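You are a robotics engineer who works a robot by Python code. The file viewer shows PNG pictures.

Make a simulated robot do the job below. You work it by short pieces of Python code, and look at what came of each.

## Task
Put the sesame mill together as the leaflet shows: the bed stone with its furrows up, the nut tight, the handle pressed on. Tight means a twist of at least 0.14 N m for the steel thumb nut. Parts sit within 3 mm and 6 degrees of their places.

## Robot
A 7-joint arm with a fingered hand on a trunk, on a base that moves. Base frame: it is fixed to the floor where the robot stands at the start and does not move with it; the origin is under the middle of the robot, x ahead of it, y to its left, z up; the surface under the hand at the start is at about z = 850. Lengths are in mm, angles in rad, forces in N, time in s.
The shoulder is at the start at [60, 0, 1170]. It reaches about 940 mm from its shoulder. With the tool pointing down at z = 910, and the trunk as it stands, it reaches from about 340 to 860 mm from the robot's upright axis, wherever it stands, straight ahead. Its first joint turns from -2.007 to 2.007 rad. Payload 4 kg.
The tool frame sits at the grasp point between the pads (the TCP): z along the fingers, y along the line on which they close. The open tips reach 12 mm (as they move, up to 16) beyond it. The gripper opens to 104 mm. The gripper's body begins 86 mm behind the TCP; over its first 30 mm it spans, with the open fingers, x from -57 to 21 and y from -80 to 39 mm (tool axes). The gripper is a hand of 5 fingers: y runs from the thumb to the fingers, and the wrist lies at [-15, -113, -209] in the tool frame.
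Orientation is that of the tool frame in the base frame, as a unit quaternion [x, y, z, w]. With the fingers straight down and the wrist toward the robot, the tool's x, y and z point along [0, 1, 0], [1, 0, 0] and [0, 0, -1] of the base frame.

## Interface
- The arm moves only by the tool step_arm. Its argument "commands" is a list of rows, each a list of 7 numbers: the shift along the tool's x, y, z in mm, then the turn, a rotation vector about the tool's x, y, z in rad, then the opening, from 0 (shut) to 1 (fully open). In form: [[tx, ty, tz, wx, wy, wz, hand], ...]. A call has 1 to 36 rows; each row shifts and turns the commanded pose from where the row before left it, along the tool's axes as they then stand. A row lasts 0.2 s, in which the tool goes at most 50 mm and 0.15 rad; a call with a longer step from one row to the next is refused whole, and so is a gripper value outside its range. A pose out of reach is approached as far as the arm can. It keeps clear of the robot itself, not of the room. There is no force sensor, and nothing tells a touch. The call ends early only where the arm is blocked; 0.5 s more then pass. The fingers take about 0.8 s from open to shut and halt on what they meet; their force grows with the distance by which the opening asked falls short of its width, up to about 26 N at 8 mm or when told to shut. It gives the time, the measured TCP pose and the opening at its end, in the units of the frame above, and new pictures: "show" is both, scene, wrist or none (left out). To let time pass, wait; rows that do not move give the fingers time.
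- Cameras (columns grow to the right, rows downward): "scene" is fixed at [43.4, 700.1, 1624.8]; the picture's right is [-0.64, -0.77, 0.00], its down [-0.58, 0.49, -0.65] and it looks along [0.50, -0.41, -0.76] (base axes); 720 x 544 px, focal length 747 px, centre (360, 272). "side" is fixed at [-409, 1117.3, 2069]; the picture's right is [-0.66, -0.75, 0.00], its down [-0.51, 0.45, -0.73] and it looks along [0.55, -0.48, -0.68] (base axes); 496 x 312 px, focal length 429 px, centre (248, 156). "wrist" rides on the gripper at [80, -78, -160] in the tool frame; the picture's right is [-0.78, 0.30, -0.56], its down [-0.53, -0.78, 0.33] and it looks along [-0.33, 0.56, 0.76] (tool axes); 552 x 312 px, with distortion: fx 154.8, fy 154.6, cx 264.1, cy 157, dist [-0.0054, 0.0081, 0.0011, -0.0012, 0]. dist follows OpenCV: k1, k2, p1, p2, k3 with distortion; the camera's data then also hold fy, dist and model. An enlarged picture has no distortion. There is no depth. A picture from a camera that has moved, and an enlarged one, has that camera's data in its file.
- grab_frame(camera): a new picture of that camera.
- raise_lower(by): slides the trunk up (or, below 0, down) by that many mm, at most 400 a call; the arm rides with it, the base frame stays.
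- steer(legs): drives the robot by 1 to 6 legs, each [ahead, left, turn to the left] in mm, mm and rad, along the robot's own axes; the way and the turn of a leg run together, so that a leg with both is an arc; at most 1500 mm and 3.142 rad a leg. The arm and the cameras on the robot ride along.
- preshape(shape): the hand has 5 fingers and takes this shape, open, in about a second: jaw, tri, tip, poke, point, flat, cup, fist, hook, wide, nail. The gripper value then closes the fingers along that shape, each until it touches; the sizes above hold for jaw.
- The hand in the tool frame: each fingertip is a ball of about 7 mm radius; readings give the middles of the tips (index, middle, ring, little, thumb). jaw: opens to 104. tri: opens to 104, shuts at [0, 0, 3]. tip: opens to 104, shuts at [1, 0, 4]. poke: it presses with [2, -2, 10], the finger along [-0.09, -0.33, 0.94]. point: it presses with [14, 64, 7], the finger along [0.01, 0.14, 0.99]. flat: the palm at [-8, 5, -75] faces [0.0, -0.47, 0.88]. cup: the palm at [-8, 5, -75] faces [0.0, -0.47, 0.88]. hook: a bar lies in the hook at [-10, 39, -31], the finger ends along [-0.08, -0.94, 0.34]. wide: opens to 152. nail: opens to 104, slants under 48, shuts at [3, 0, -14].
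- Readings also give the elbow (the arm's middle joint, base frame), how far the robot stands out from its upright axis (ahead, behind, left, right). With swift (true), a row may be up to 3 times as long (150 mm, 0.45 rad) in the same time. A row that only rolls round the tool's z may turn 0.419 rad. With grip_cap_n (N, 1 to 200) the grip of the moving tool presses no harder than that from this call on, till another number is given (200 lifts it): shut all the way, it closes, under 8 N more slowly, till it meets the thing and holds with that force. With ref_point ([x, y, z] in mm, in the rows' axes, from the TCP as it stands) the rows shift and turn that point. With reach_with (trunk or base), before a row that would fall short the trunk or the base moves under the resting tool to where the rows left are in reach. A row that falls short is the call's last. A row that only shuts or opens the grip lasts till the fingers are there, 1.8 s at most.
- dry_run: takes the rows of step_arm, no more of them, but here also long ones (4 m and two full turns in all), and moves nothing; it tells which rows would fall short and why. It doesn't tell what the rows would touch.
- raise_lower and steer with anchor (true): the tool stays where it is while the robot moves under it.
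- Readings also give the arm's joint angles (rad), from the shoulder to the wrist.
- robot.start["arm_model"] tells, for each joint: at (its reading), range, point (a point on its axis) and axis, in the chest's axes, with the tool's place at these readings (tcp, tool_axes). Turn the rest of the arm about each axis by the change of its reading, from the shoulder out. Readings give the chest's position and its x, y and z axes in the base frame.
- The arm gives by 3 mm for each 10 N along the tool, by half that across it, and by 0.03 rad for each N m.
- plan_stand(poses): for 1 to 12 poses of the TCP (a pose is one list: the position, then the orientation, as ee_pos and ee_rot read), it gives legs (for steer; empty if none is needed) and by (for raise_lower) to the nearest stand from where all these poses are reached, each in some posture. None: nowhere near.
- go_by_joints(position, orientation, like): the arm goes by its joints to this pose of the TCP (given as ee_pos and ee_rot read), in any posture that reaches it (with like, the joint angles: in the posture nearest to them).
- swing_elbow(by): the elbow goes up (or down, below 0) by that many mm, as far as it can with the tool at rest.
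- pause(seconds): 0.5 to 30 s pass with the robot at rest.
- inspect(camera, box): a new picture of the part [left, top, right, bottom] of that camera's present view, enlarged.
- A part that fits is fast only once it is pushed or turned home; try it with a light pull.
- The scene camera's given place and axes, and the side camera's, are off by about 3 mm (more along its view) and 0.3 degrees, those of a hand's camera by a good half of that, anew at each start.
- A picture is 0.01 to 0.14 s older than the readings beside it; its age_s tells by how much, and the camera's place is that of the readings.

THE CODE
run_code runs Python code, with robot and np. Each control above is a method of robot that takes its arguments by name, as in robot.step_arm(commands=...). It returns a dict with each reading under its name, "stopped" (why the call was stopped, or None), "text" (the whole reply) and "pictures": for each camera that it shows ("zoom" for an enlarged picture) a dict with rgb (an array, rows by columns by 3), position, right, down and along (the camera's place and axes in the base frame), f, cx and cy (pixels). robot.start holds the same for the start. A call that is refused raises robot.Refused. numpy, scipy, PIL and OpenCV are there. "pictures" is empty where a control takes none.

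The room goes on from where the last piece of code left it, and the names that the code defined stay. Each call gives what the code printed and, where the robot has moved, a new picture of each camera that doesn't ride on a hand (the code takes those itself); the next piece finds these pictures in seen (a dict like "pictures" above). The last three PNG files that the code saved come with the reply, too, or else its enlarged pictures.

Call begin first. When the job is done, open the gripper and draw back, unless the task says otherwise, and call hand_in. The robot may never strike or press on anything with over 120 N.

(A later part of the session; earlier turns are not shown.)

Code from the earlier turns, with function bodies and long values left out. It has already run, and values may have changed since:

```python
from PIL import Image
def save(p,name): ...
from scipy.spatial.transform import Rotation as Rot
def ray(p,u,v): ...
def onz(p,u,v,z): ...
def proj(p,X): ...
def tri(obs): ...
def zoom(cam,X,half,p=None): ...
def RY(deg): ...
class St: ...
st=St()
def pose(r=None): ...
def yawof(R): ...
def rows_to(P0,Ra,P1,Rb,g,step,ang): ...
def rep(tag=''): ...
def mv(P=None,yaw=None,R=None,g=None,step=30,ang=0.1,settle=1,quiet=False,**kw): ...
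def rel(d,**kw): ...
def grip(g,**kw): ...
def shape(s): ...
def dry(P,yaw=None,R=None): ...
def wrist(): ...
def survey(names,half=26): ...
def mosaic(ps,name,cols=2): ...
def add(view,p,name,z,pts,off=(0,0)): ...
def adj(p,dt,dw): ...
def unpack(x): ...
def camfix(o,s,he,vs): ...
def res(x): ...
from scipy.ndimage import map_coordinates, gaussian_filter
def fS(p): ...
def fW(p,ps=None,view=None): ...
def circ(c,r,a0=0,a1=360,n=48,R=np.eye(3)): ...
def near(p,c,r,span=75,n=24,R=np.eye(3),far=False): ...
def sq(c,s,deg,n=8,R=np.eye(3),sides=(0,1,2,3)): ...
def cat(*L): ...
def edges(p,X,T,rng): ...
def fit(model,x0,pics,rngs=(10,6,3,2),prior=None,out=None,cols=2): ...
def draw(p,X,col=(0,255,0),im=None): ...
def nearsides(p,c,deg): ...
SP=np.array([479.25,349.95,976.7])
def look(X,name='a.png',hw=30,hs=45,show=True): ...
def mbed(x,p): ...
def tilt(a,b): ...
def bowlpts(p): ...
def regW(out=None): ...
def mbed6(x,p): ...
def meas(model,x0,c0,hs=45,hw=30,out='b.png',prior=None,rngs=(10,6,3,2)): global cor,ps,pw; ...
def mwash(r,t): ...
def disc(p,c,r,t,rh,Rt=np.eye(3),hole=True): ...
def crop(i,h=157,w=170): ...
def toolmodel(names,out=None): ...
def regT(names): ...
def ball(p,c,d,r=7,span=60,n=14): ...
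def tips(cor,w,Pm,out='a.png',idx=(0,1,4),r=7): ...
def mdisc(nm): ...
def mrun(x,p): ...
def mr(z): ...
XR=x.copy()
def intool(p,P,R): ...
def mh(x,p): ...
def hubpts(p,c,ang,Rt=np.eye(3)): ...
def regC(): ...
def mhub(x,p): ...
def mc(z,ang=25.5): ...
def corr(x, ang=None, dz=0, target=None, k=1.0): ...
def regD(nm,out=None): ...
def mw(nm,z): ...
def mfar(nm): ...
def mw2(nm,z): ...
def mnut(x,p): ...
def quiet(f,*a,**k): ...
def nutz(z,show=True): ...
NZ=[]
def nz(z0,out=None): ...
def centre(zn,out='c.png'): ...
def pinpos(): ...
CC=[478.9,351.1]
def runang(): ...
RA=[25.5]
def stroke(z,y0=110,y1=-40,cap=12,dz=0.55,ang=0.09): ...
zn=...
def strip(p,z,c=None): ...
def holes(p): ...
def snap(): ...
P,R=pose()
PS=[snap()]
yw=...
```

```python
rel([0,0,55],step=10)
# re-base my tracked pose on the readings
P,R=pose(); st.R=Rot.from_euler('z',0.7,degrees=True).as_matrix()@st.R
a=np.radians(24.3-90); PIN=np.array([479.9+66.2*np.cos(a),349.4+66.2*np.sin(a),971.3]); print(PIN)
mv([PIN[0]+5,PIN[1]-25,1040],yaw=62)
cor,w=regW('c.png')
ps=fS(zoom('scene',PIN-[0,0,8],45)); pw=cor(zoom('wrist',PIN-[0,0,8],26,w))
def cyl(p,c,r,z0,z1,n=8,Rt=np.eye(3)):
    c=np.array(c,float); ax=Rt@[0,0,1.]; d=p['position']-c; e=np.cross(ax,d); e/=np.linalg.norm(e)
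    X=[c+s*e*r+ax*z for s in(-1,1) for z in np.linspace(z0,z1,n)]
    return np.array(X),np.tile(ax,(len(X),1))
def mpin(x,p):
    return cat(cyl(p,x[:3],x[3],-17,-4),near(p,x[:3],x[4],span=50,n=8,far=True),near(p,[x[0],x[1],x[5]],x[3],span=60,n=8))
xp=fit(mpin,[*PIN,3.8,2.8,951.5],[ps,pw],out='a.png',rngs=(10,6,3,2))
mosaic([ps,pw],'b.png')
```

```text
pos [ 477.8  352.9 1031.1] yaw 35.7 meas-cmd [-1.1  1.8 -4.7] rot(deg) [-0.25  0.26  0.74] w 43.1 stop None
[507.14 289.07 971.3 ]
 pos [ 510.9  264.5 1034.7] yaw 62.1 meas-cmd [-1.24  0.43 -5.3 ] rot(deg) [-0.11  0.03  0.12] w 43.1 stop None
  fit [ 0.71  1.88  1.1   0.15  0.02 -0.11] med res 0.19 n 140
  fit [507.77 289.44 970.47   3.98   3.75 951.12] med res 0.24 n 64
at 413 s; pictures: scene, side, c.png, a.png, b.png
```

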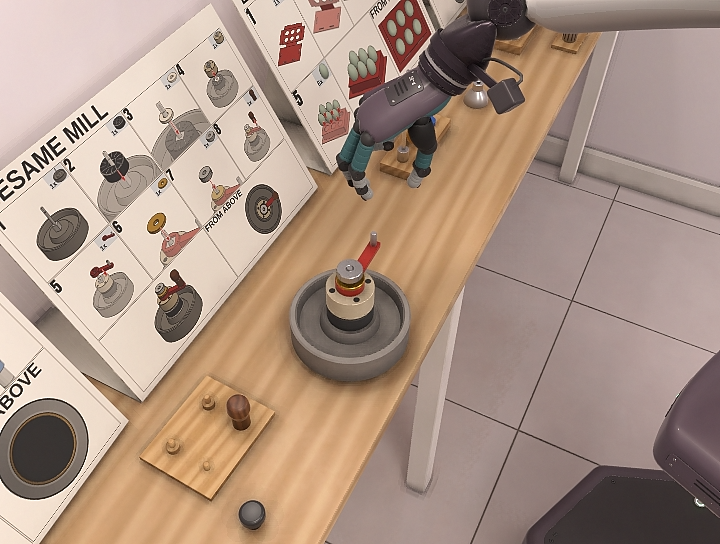

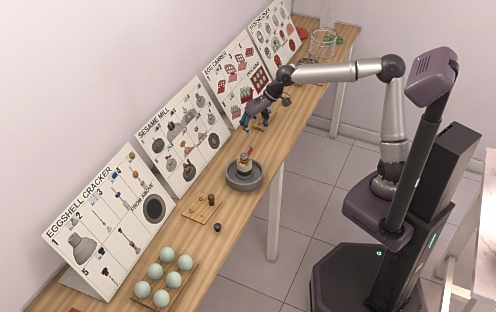

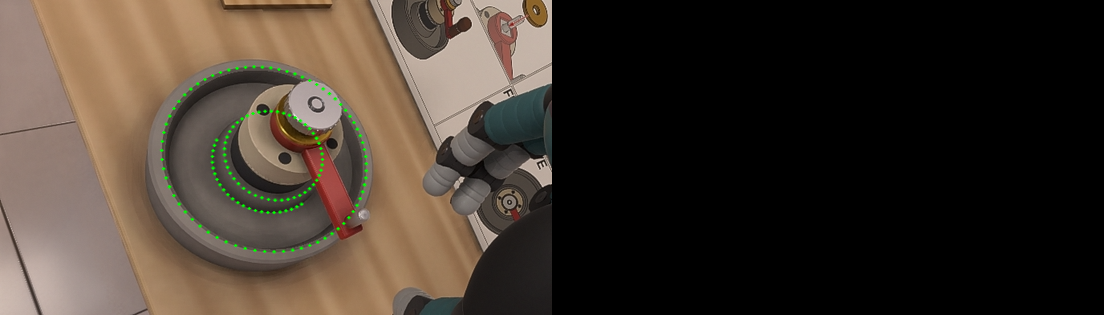

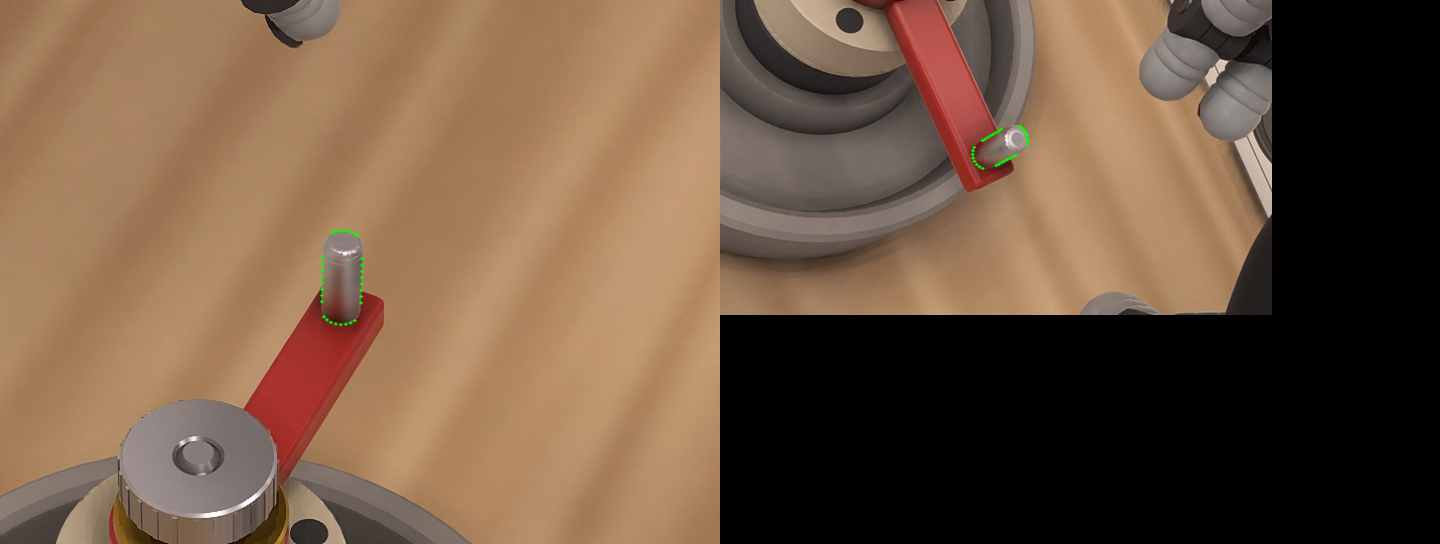

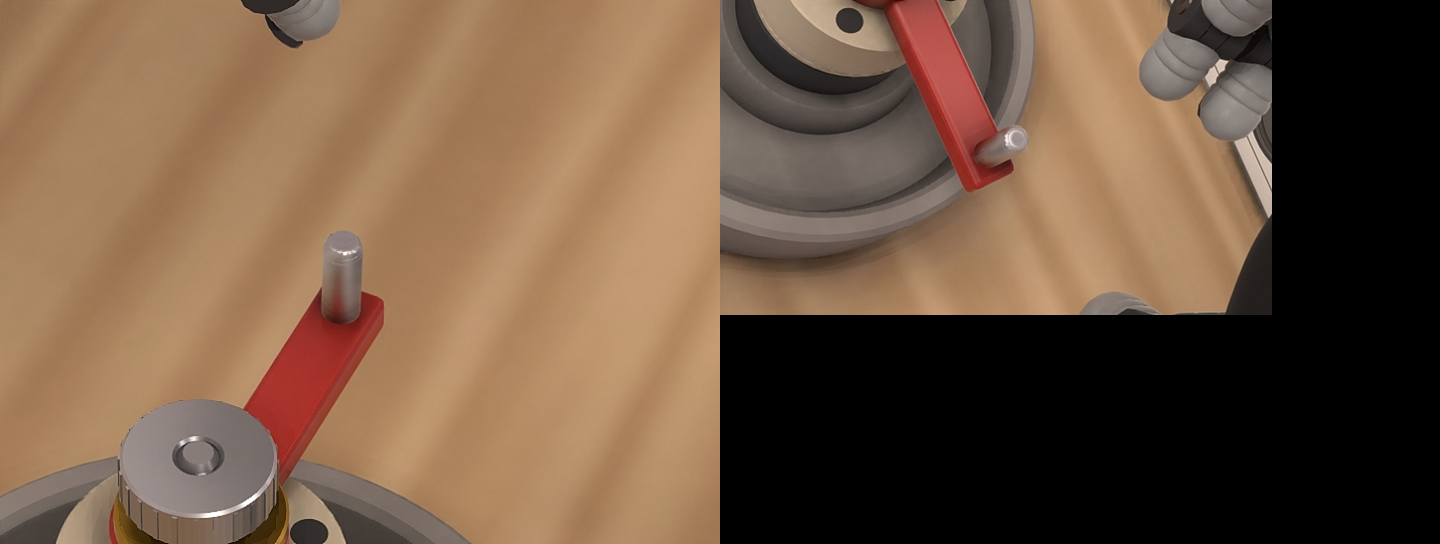

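```python
PIN=np.array([xp[0],xp[1],971.3]); HD=np.array([457.08,531.1,855.])
mv([490,400,1045],yaw=62,g=0.42)
mv([457.5,531.1,1020],yaw=62)
mv([457.5,531.1,922],step=15)
def hpts(p,c,Rt=np.eye(3)):
    c=np.array(c,float); ax=Rt@[0,0,1.]
    return cat(near(p,c+ax*43.65,12.15,span=55,n=16,far=True,R=Rt),near(p,c,10.01,span=70,n=16,R=Rt),near(p,c+ax*32.25,13.08,span=75,n=14,R=Rt),cyl(p,c,10.0,3,12,n=6,Rt=Rt))
def regH():
    w=wrist(); pp=[fW(zoom('wrist',HD+[0,0,25],30,w))]
    x=fit(lambda x,p:hpts(p,HD+x),[0,0,1.5],pp,prior=[2,2,.1],out='b.png')
    P,R=pose(); print('tool in model frame',P-x,' minus cmd',P-x-st.P)
    return (lambda q: adj(fW(q),-x,np.zeros(3))),w,P-x
cor,w,Pm=regH()
X=tips(cor,w,Pm+st.R@[-2,0.3,0.5])
for i in range(3): print(st.R.T@(X[i]-HD-[0,0,35]))
```

```text
pos [ 487.3  400.9 1038.4] yaw 62.1 meas-cmd [-2.7  0.9 -6.6] rot(deg) [-0.11  0.03  0.12] w 44.1 stop None
 pos [ 455.3  533.3 1013.9] yaw 62.0 meas-cmd [-2.2  2.2 -6.1] rot(deg) [-0.33  0.08 -0.02] w 44.1 stop None
 pos [456.6 532.5 916. ] yaw 62.1 meas-cmd [-0.9  1.4 -6. ] rot(deg) [-0.14 -0.08  0.09] w 44.1 stop None
  fit [-0.29 -0.65  1.49] med res 0.35 n 60
tool in model frame [456.89 533.15 914.51]  minus cmd [-0.61  2.05 -7.49]
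  fit [463.67 560.88 911.6  478.35 553.   911.38 442.97 505.76 913.61   7.02] med res 0.26 n 94
tips [[463.67 560.88 911.6 ]
 [478.35 553.   911.38]
 [442.97 505.76 913.61]] 
 minus predicted [[-0.93 -1.32  1.66]
 [-0.46 -1.23  1.8 ]
 [-1.48 -0.47  2.96]]
[  8.17  29.39 -21.6 ]
[ -8.5   29.32 -21.38]
[  0.56 -29.   -23.61]
at 419 s; pictures: scene, side, b.png, a.png
```

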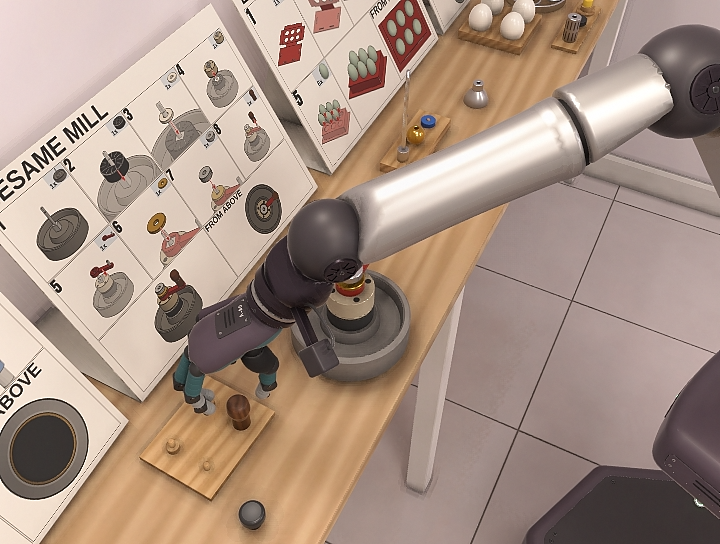

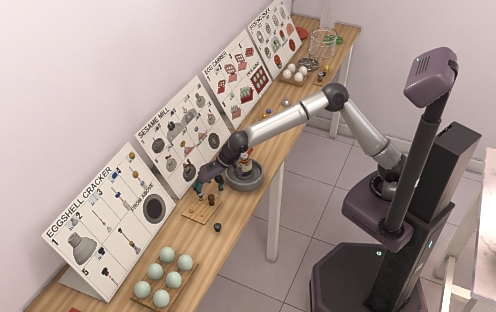

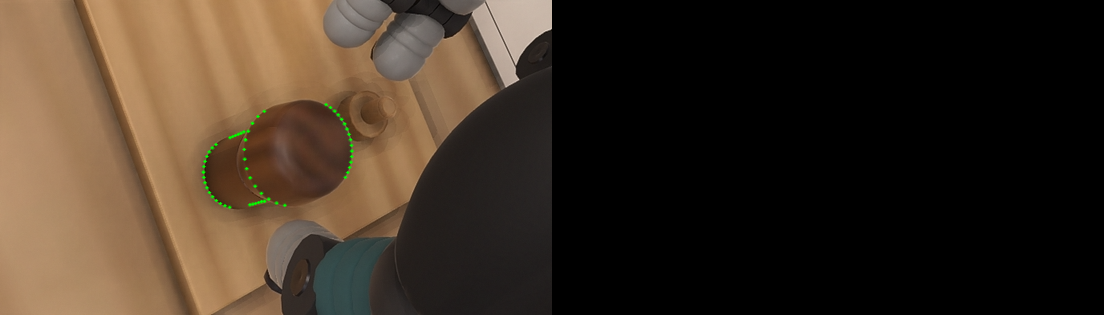

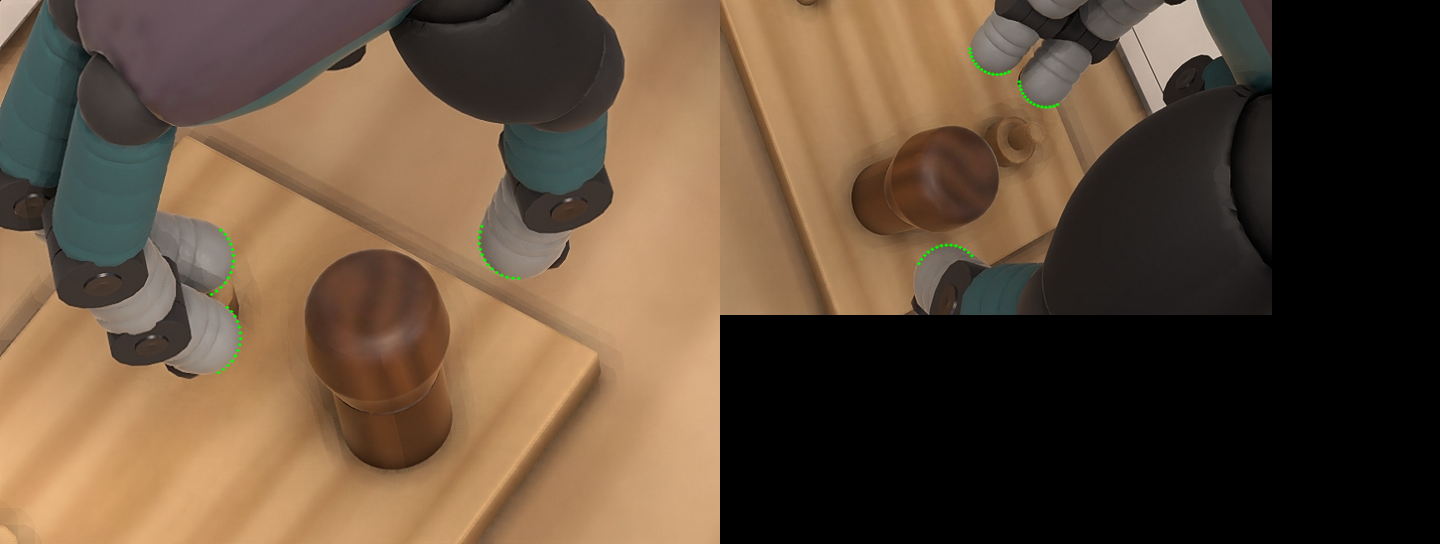

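```python
rel([0,0,-22.3],step=5)
grip(0.30)
grip(0.0,grip_cap_n=14)
look(HD+[0,0,25],'a.png')
rel([0,0,24],step=3)
rel([0,0,20],step=8)
look(HD+[0,0,62],'b.png'); print(st.r['fingertips'])
```

```text
pos [453.9 532.2 892.8] yaw 62.1 meas-cmd [-3.6  1.1 -6.9] rot(deg) [-0.14 -0.08  0.09] w 44.1 stop None
grip pos [454.  532.2 892.9] yaw 62.0 meas-cmd [-3.5  1.1 -6.8] rot(deg) [-0.14 -0.08 -0.02] w 29.2 stop None
   tips [8.2, 22.9, 3.1] [-9.7, 22.3, 3.7] [0.3, -22.9, 3.2]
grip pos [454.1 532.2 892.8] yaw 62.0 meas-cmd [-3.4  1.1 -6.9] rot(deg) [-0.14 -0.08 -0.02] w 18.7 stop None
   tips [8.9, 16.2, 4.0] [-8.1, 15.0, 4.9] [1.0, -18.4, 4.0]
 pos [455.3 532.8 916.7] yaw 62.0 meas-cmd [-2.2  1.7 -7. ] rot(deg) [-0.14 -0.08 -0.02] w 18.0 stop None
 pos [456.  531.2 936.4] yaw 62.0 meas-cmd [-1.5  0.1 -7.3] rot(deg) [-0.14 -0.08 -0.02] w 18.0 stop None
[[9.4, 14.9, 3.8], [-7.2, 14.3, 2.6], [-24.8, -3.5, -66.0], [-36.7, -5.1, -69.7], [1.0, -18.4, 4.0]]
at 426 s; pictures: scene, side, a.png, b.png
```

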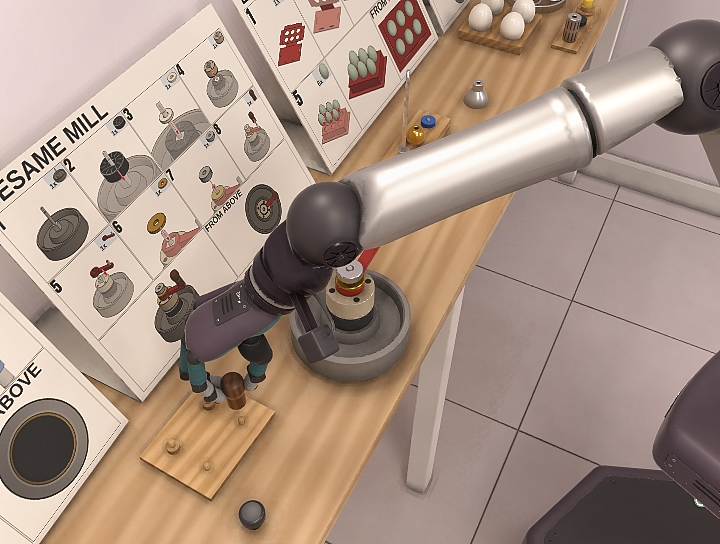

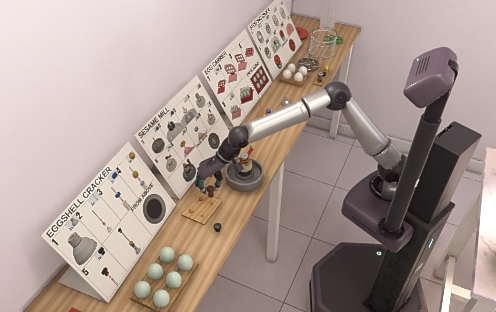

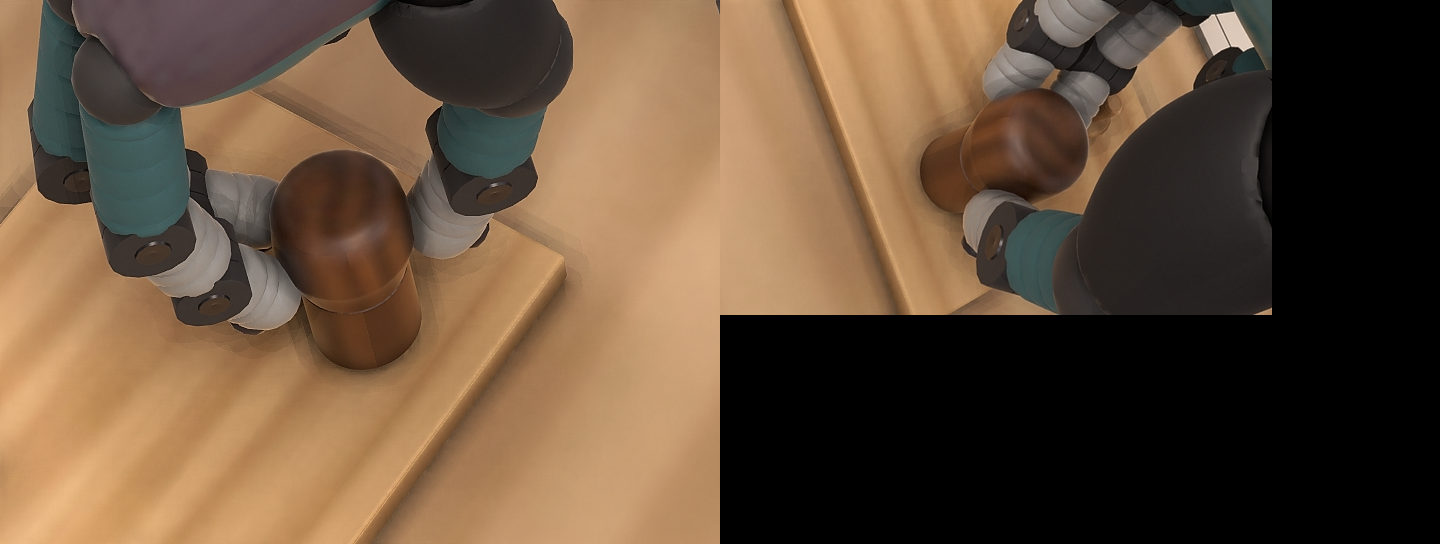

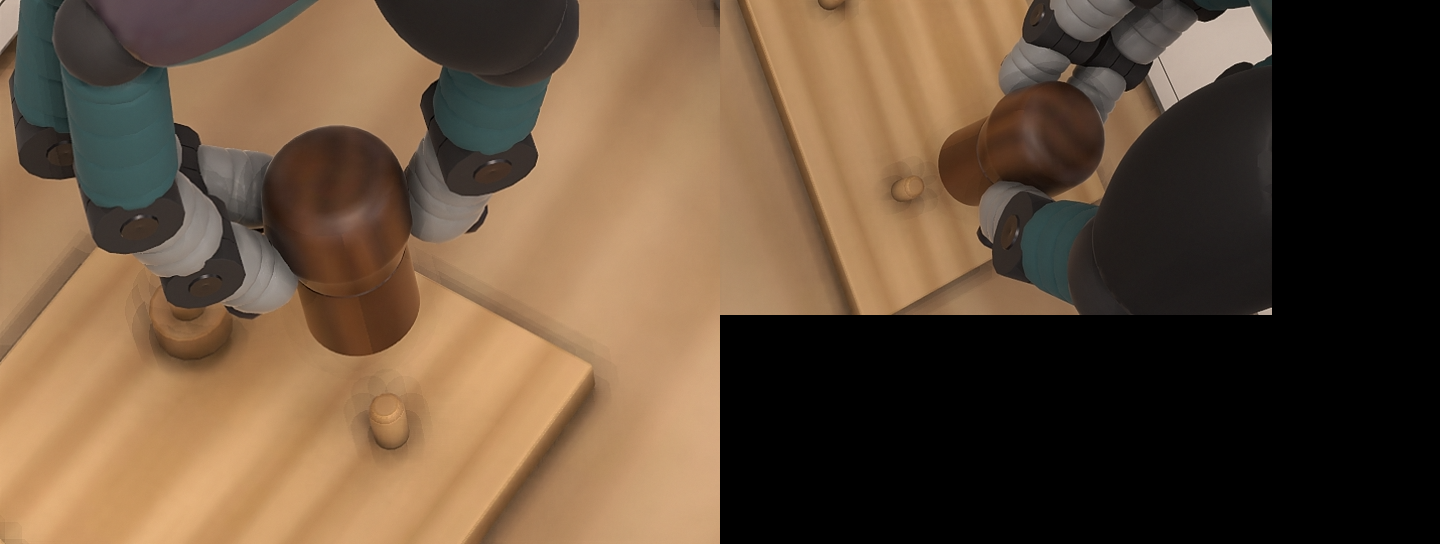

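```python
rel([0,0,120],step=20)
mv([507.6,290.2,1064],step=20)
mv([507.6,290.2,1023],step=8)
def hp2(p,c,Rt):
    c=np.array(c,float); ax=Rt@[0,0,1.]
    return cat(near(p,c+ax*43.65,12.15,span=55,n=16,far=True,R=Rt),near(p,c,10.01,span=75,n=24,R=Rt),cyl(p,c,10.0,2,14,n=8,Rt=Rt))
def mh(z,x0=None):
    global ps,pw
    cor,w=quiet(regW)
    c0=np.array([*PIN[:2],z+15])
    ps=fS(zoom('scene',c0,45)); pw=cor(zoom('wrist',c0,30,w))
    x=fit(lambda x,p:hp2(p,x[:3],tilt(x[3],x[4])),[*PIN[:2],z,0,0] if x0 is None else x0,[ps,pw],out='a.png',rngs=(14,8,4,2))
    print('foot vs pin',x[:2]-PIN[:2],'z %.2f'%x[2],'tilt',x[3:],'cmd-z %.2f'%(st.P[2]-x[2]),'tips',st.r['fingertips'][0],st.r['fingertips'][4]); return x
x=mh(978.5)
```

```text
pos [ 455.9  532.6 1057.9] yaw 62.1 meas-cmd [-1.6  1.5 -5.8] rot(deg) [-0.14 -0.08  0.12] w 18.3 stop None
 pos [ 506.7  290.2 1058.9] yaw 61.9 meas-cmd [-0.9  0.  -5.1] rot(deg) [-0.25 -0.06 -0.13] w 18.0 stop None
 pos [ 506.7  290.6 1017.8] yaw 62.2 meas-cmd [-0.9  0.4 -5.2] rot(deg) [-0.14 -0.08  0.23] w 18.0 stop None
  fit [507.44 288.78 983.02  -1.02  -0.98] med res 0.42 n 104
foot vs pin [-0.33 -0.67] z 983.02 tilt [-1.02 -0.98] cmd-z 39.98 tips [9.4, 14.9, 3.8] [-1.4, -17.2, 3.4]
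at 433 s; pictures: scene, side, a.png
```

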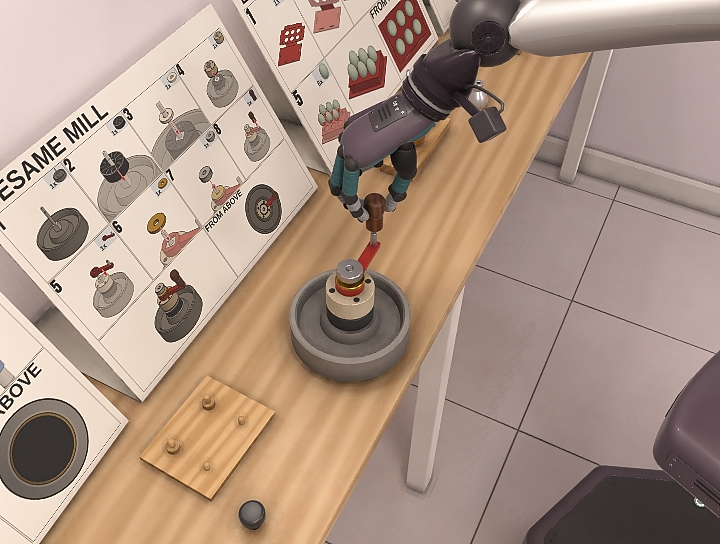

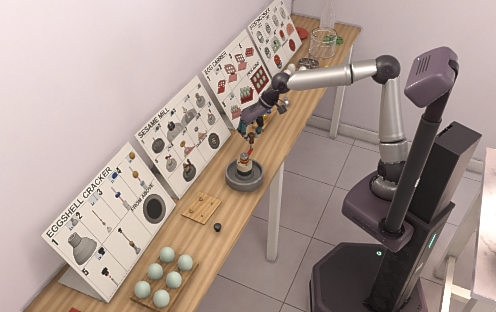

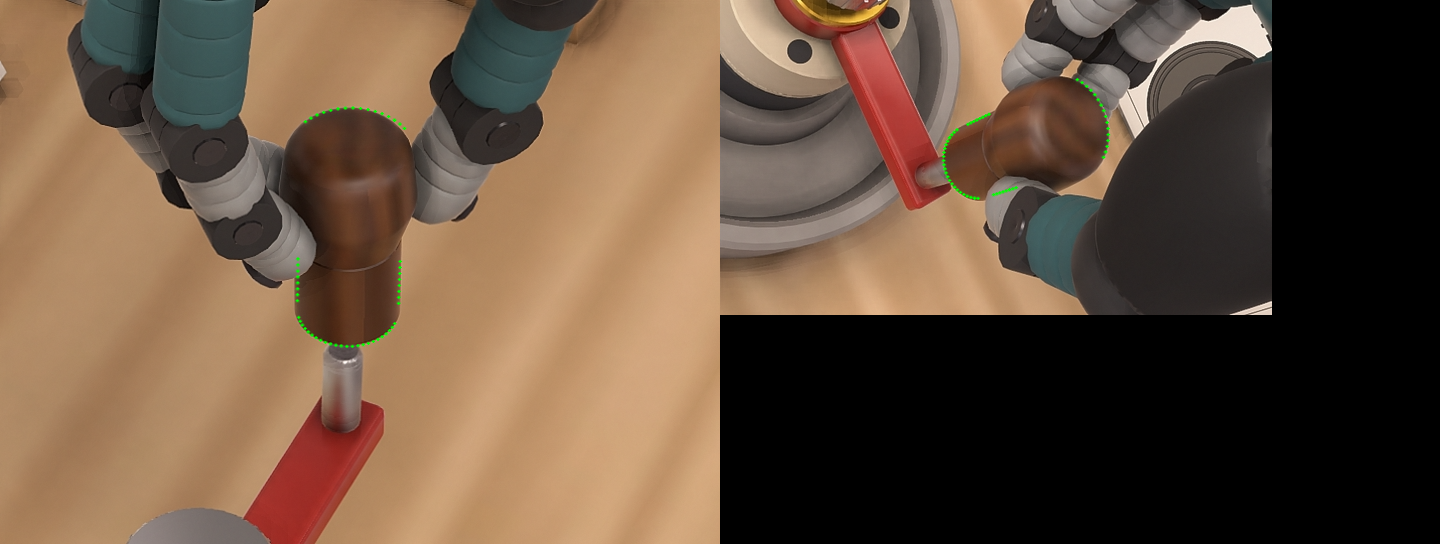

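```python
mv(st.P+[0.9,0.1,-8],R=tilt(1,1)@st.R,step=2.5)
x=mh(975)
```

```text
pos [ 507.1  290.7 1010.4] yaw 62.1 meas-cmd [-1.4  0.4 -4.6] rot(deg) [ 0.06 -0.08  0.09] w 18.0 stop None
  fit [508.17 289.3  974.68  -0.26   0.09] med res 0.52 n 105
foot vs pin [ 0.41 -0.14] z 974.68 tilt [-0.26  0.09] cmd-z 40.32 tips [9.4, 14.9, 3.8] [-1.4, -17.2, 3.4]
at 434 s; pictures: scene, side, a.png
```

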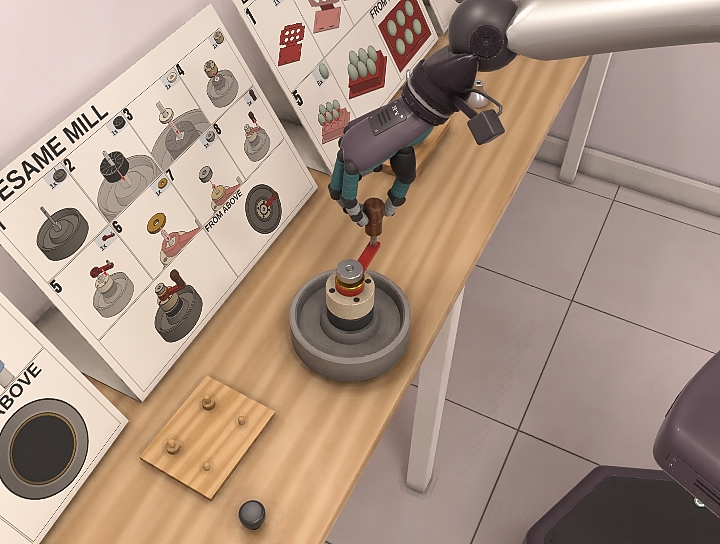

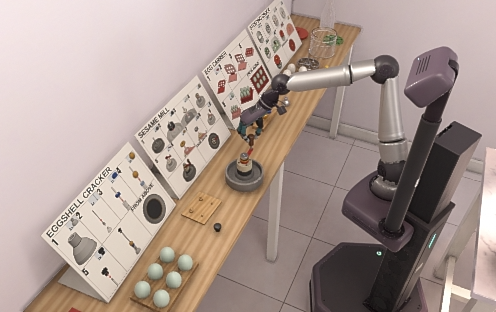

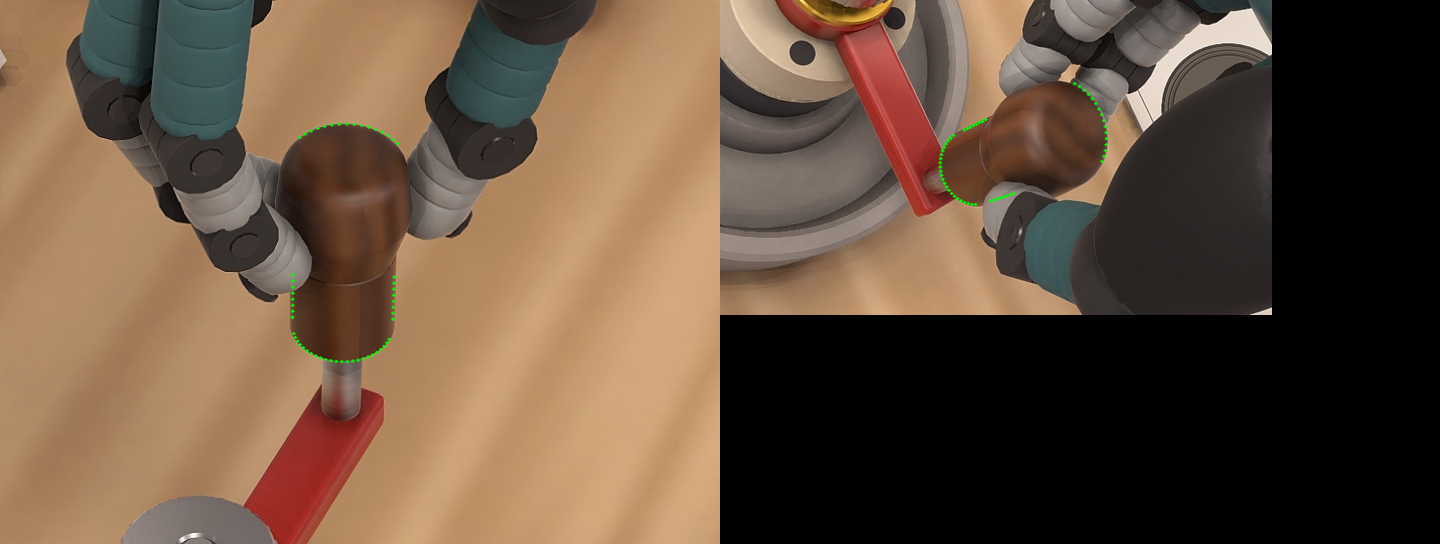

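```python
rel([-0.25,0.1,-7],step=1.5)
x=mh(x[2]-7)
for k in range(6):
    if st.P[2]-x[2]<38.3 or x[2]<952: break
    rel([0,0,-3.5],step=1.5)
    x=mh(x[2]-2.5)
```

```text
pos [ 505.5  290.8 1002.2] yaw 62.1 meas-cmd [-2.75  0.4  -5.8 ] rot(deg) [0.08 0.03 0.09] w 18.0 stop None
  fit [506.93 289.4  967.05  -0.5    0.32] med res 0.54 n 106
foot vs pin [-0.84 -0.05] z 967.05 tilt [-0.5   0.32] cmd-z 40.95 tips [9.4, 14.9, 3.8] [0.1, -17.0, 2.8]
 pos [505.4 291.1 998.5] yaw 62.0 meas-cmd [-2.85  0.7  -6.  ] rot(deg) [ 0.08  0.03 -0.02] w 18.0 stop None
  fit [507.04 289.91 963.29  -0.28   0.45] med res 0.50 n 104
foot vs pin [-0.73  0.46] z 963.29 tilt [-0.28  0.45] cmd-z 41.21 tips [9.4, 14.9, 3.8] [0.1, -17.0, 2.8]
 pos [507.4 291.9 995.7] yaw 62.0 meas-cmd [-0.85  1.5  -5.3 ] rot(deg) [ 0.08  0.03 -0.02] w 18.0 stop None
  fit [507.66 290.21 960.2   -0.32   0.48] med res 0.54 n 106
foot vs pin [-0.1   0.76] z 960.20 tilt [-0.32  0.48] cmd-z 40.80 tips [9.4, 14.9, 3.8] [0.1, -17.0, 2.8]
 pos [507.  291.4 990.8] yaw 62.0 meas-cmd [-1.25  1.   -6.7 ] rot(deg) [ 0.08  0.03 -0.02] w 18.0 stop None
  fit [507.46 289.61 956.21   0.08   0.23] med res 0.51 n 105
foot vs pin [-0.31  0.17] z 956.21 tilt [0.08 0.23] cmd-z 41.29 tips [9.4, 14.9, 3.8] [0.1, -17.0, 2.8]
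 pos [506.2 291.1 987.5] yaw 62.0 meas-cmd [-2.05  0.7  -6.5 ] rot(deg) [ 0.08  0.03 -0.02] w 18.0 stop None
  fit [507.19 290.   952.71  -0.29   0.34] med res 0.52 n 106
foot vs pin [-0.58  0.56] z 952.71 tilt [-0.29  0.34] cmd-z 41.29 tips [9.4, 14.9, 3.8] [0.1, -17.0, 2.8]
 pos [505.3 290.  986.4] yaw 62.0 meas-cmd [-2.95 -0.4  -4.1 ] rot(deg) [ 0.19  0.   -0.02] w 18.0 stop None
  fit [507.17 289.85 950.33   0.36   0.81] med res 0.53 n 105
foot vs pin [-0.59  0.4 ] z 950.33 tilt [0.36 0.81] cmd-z 40.17 tips [9.4, 14.9, 3.8] [0.1, -17.0, 2.8]
at 440 s; pictures: scene, side, a.png
```

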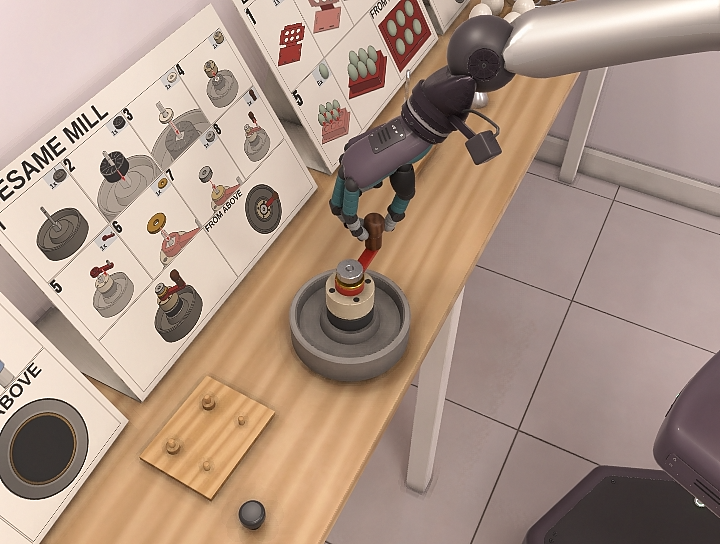

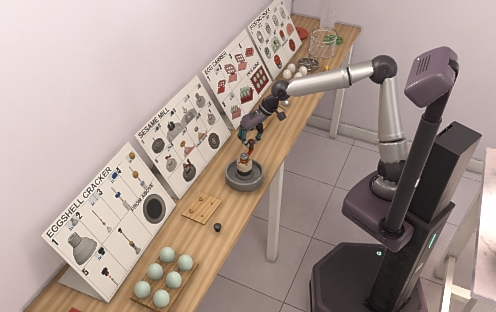

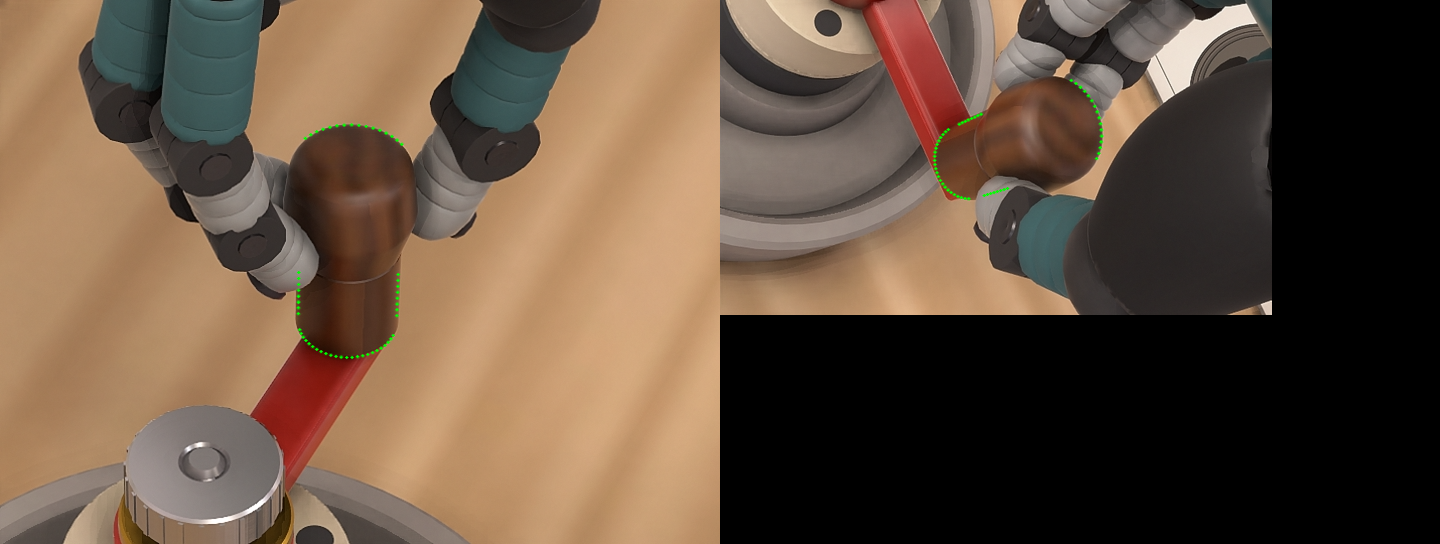

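```python
HZ=[]
def hz(z0,out=None):
    p=fS(zoom('scene',[*PIN[:2],965],45))
    def m(x,p):
        c=np.array([507.3+x[1]*0.685,289.8+x[1]*0.728,x[0]])
        return cat(near(p,c+[0,0,43.65],12.15,span=45,n=16,far=True),near(p,c,10.01,span=60,n=24))
    x=quiet(fit,m,[z0,0],[p],rngs=(6,3,2),out=out); HZ.append((x[0],p,fit.ims[0]))
    print('  foot z %.2f side %.2f cmd-z %.2f'%(x[0],x[1],st.P[2]-x[0]),'tips',st.r['fingertips'][0],st.r['fingertips'][4]); return x[0]
z=hz(950.3)
for k in range(3):
    rel([0.2,0,-1.6],step=0.8); z=hz(z)
mosaic([HZ[0][2],HZ[-1][2]],'a.png')
```

```text
foot z 950.55 side 0.10 cmd-z 39.95 tips [9.4, 14.9, 3.8] [0.1, -17.0, 2.8]
 pos [505.9 290.2 983.9] yaw 62.0 meas-cmd [-2.55 -0.2  -5.  ] rot(deg) [ 0.17 -0.11 -0.02] w 17.6 stop None
  foot z 950.17 side 0.32 cmd-z 38.73 tips [7.6, 15.0, 5.2] [-0.9, -17.2, 3.1]
 pos [506.8 290.8 983. ] yaw 62.0 meas-cmd [-1.85  0.4  -4.3 ] rot(deg) [ 0.19  0.   -0.02] w 17.6 stop None
  foot z 950.25 side 0.69 cmd-z 37.05 tips [7.6, 15.0, 5.2] [-0.9, -17.2, 3.1]
 pos [507.7 289.8 981.1] yaw 62.0 meas-cmd [-1.15 -0.6  -4.6 ] rot(deg) [ 0.17 -0.11 -0.02] w 17.2 stop None
  foot z 950.54 side 1.14 cmd-z 35.16 tips [7.7, 13.8, 5.0] [-0.9, -17.2, 3.1]
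at 443 s; pictures: scene, side, a.png
```

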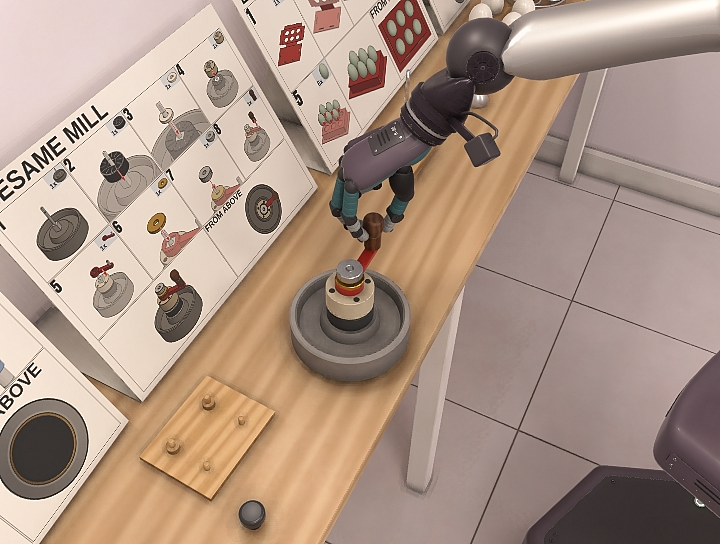

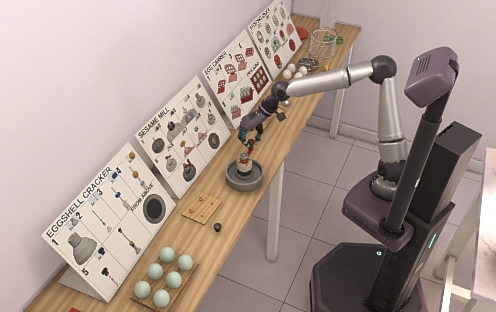

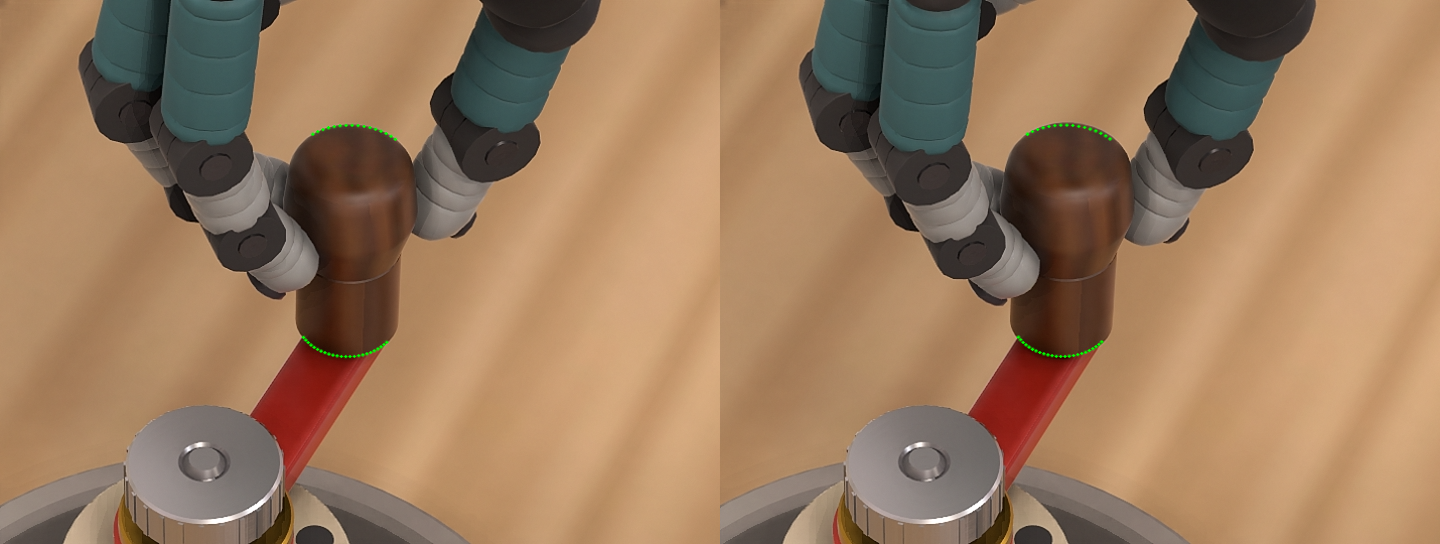

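```python
grip(0.42)
rel([0,0,75],step=10)
z=hz(950.5,'b.png'); x=mh(950.5)
shape('poke'); print(st.r['text'])
mv(step=5)
print(st.r['fingertips'])
ps,pw=look([*PIN[:2],1030],'c.png',hw=45,hs=60)
```

```text
grip pos [507.4 291.1 980.5] yaw 62.0 meas-cmd [-1.45  0.7  -5.2 ] rot(deg) [ 0.08  0.03 -0.02] w 44.2 stop None
   tips [8.5, 28.1, 4.4] [-8.0, 28.6, 4.3] [-0.1, -30.6, 3.4]
 pos [ 505.9  291.8 1055.6] yaw 62.0 meas-cmd [-2.95  1.4  -5.1 ] rot(deg) [ 0.06 -0.08 -0.02] w 44.2 stop None
  foot z 950.94 side 0.19 cmd-z 109.76 tips [8.5, 28.1, 4.4] [-0.1, -30.6, 3.4]
  fit [507.64 290.43 950.01   2.3    0.76] med res 0.43 n 112
foot vs pin [-0.12  0.98] z 950.01 tilt [2.3  0.76] cmd-z 110.69 tips [8.5, 28.1, 4.4] [-0.1, -30.6, 3.4]
t: 448.7
ee_pos: [505.9, 291.5, 1055.4]
ee_rot: [0.242, 0.97, 0.007, -0.011]
width: 0.0
shape: poke
fingertips: [[1.6, 2.7, 3.7], [-9.8, -3.6, -44.6], [-24.4, -6.5, -49.7], [-39.4, -8.7, -54.6], [9.5, 0.0, -38.7]]
joint angles: [0.368, 0.492, 1.122, 1.454, -0.155, 0.866, -0.442]
elbow: [217.3, -59.0, 1297.3]
trunk travel left (down, up): [-570.0, 420.0]
robot x, y, heading: [0.5, 0.8, -0.0]
stands out: [574.0, 276.0, 334.0, 276.0]
chest position: [1.5, 0.8, 988.7]
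chest axes: [[1.0, 0.0, -0.0014], [0.0, 1.0, -0.0009], [0.0014, 0.0009, 1.0]]
 pos [ 506.   291.7 1055.4] yaw 62.0 meas-cmd [-2.85  1.3  -5.3 ] rot(deg) [ 0.08  0.03 -0.02] w 0.0 stop None
[[3.1, -0.3, 1.1], [-9.0, -4.0, -45.7], [-25.4, -7.0, -54.5], [-37.3, -9.3, -61.9], [5.9, -3.1, -40.6]]
at 449 s; pictures: scene, side, b.png, a.png, c.png
```

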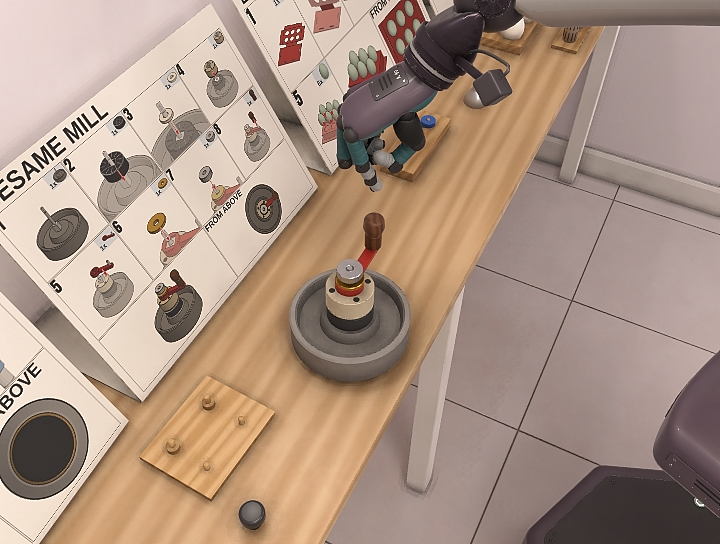

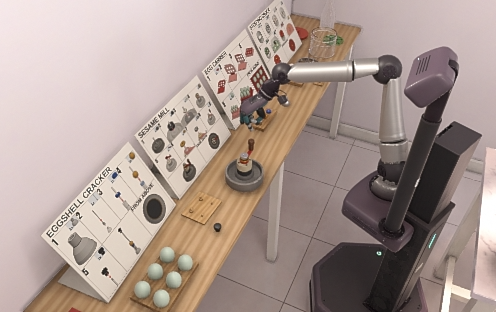

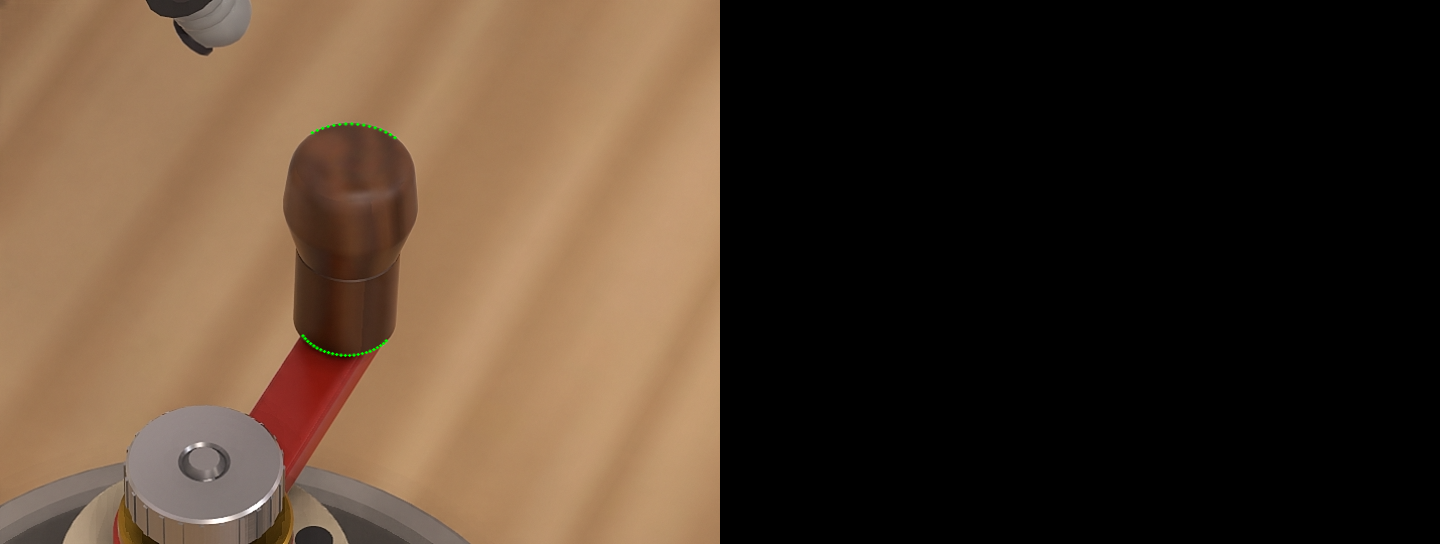

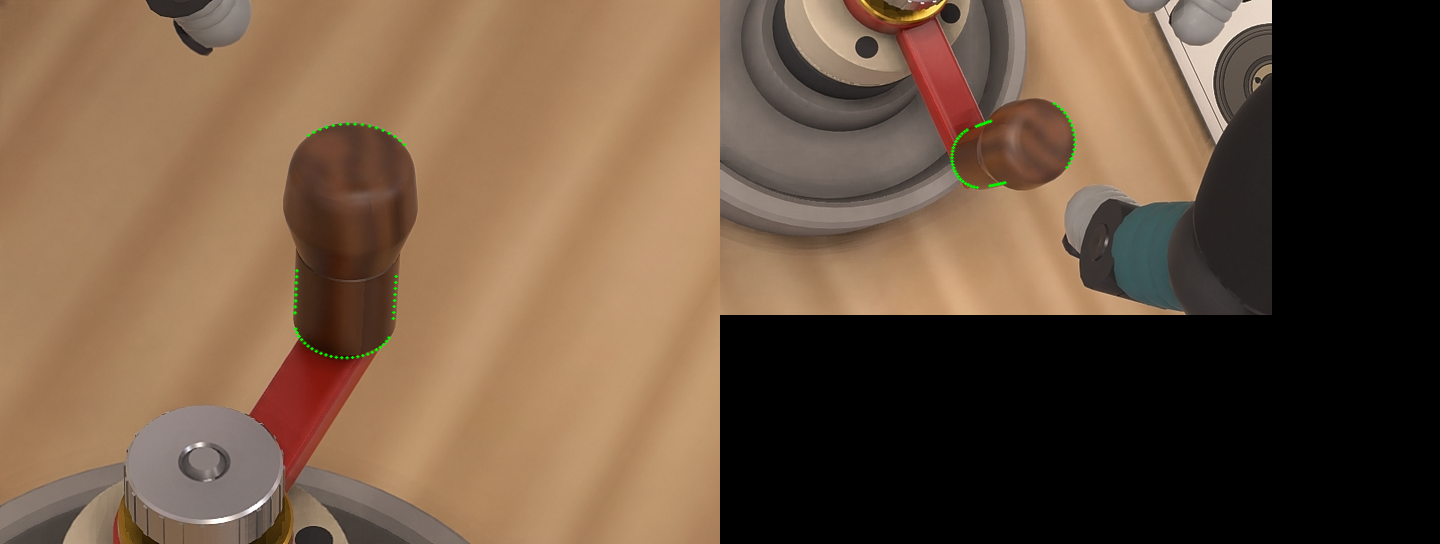

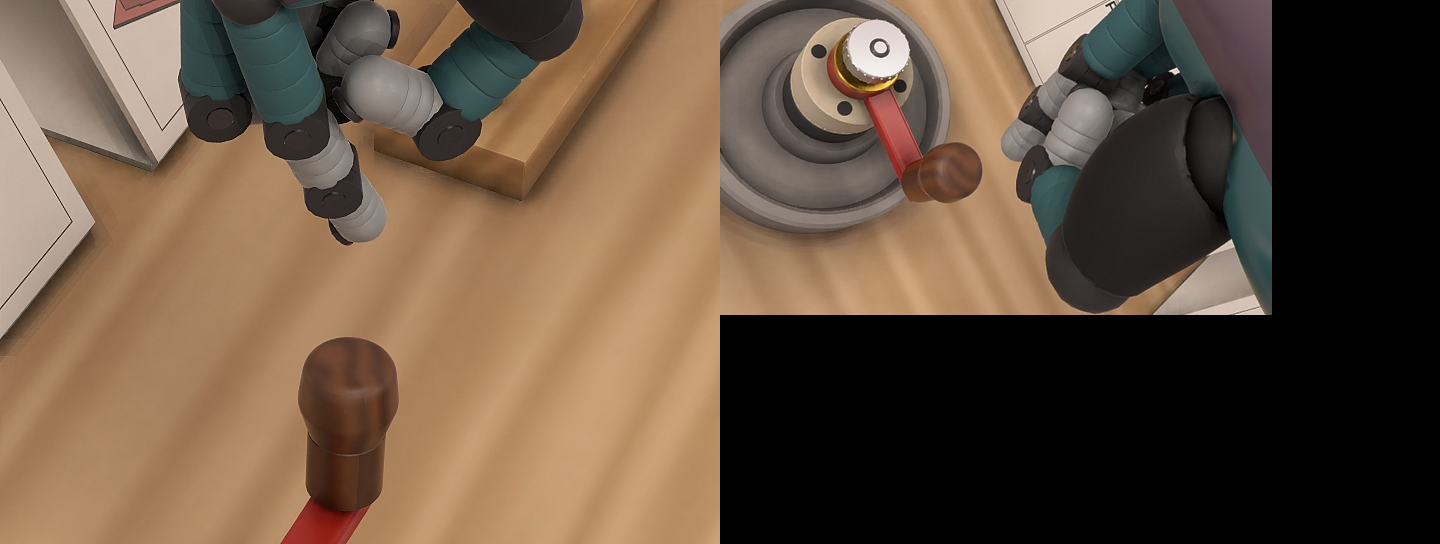

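```python
mv([510.6,287.3,1020],yaw=62,step=8,grip_cap_n=200)
x=mh(950.3)
top=x[:3]+tilt(x[3],x[4])@[0,0,46]; print('top',top)
cor,w=quiet(regW); P,R=pose()
c0=np.array([top[0],top[1],1012.])
ps=fS(zoom('scene',c0,45)); pw=cor(zoom('wrist',c0,26,w))
xt=fit(lambda x,p:ball(p,x[:3],R@np.array([0,-0.5,0.85]),7,span=70,n=20),c0,[ps,pw],prior=[4,4,4],out='b.png',rngs=(14,8,4,2))
print('tip - top',xt-top, st.r['fingertips'][0])
```

```text
pos [ 508.7  287.7 1013.7] yaw 62.0 meas-cmd [-1.9  0.4 -6.3] rot(deg) [ 0.03  0.11 -0.02] w 0.0 stop None
  fit [508.01 290.03 949.21   2.2    2.67] med res 0.56 n 103
foot vs pin [0.25 0.58] z 949.21 tilt [2.2  2.67] cmd-z 70.79 tips [2.2, 1.1, 2.4] [5.9, -3.1, -40.6]
top [510.16 288.26 995.13]
  fit [ 509.62  287.71 1009.41] med res 0.26 n 42
tip - top [-0.53 -0.55 14.28] [2.2, 1.1, 2.4]
at 451 s; pictures: scene, side, a.png, b.png
```

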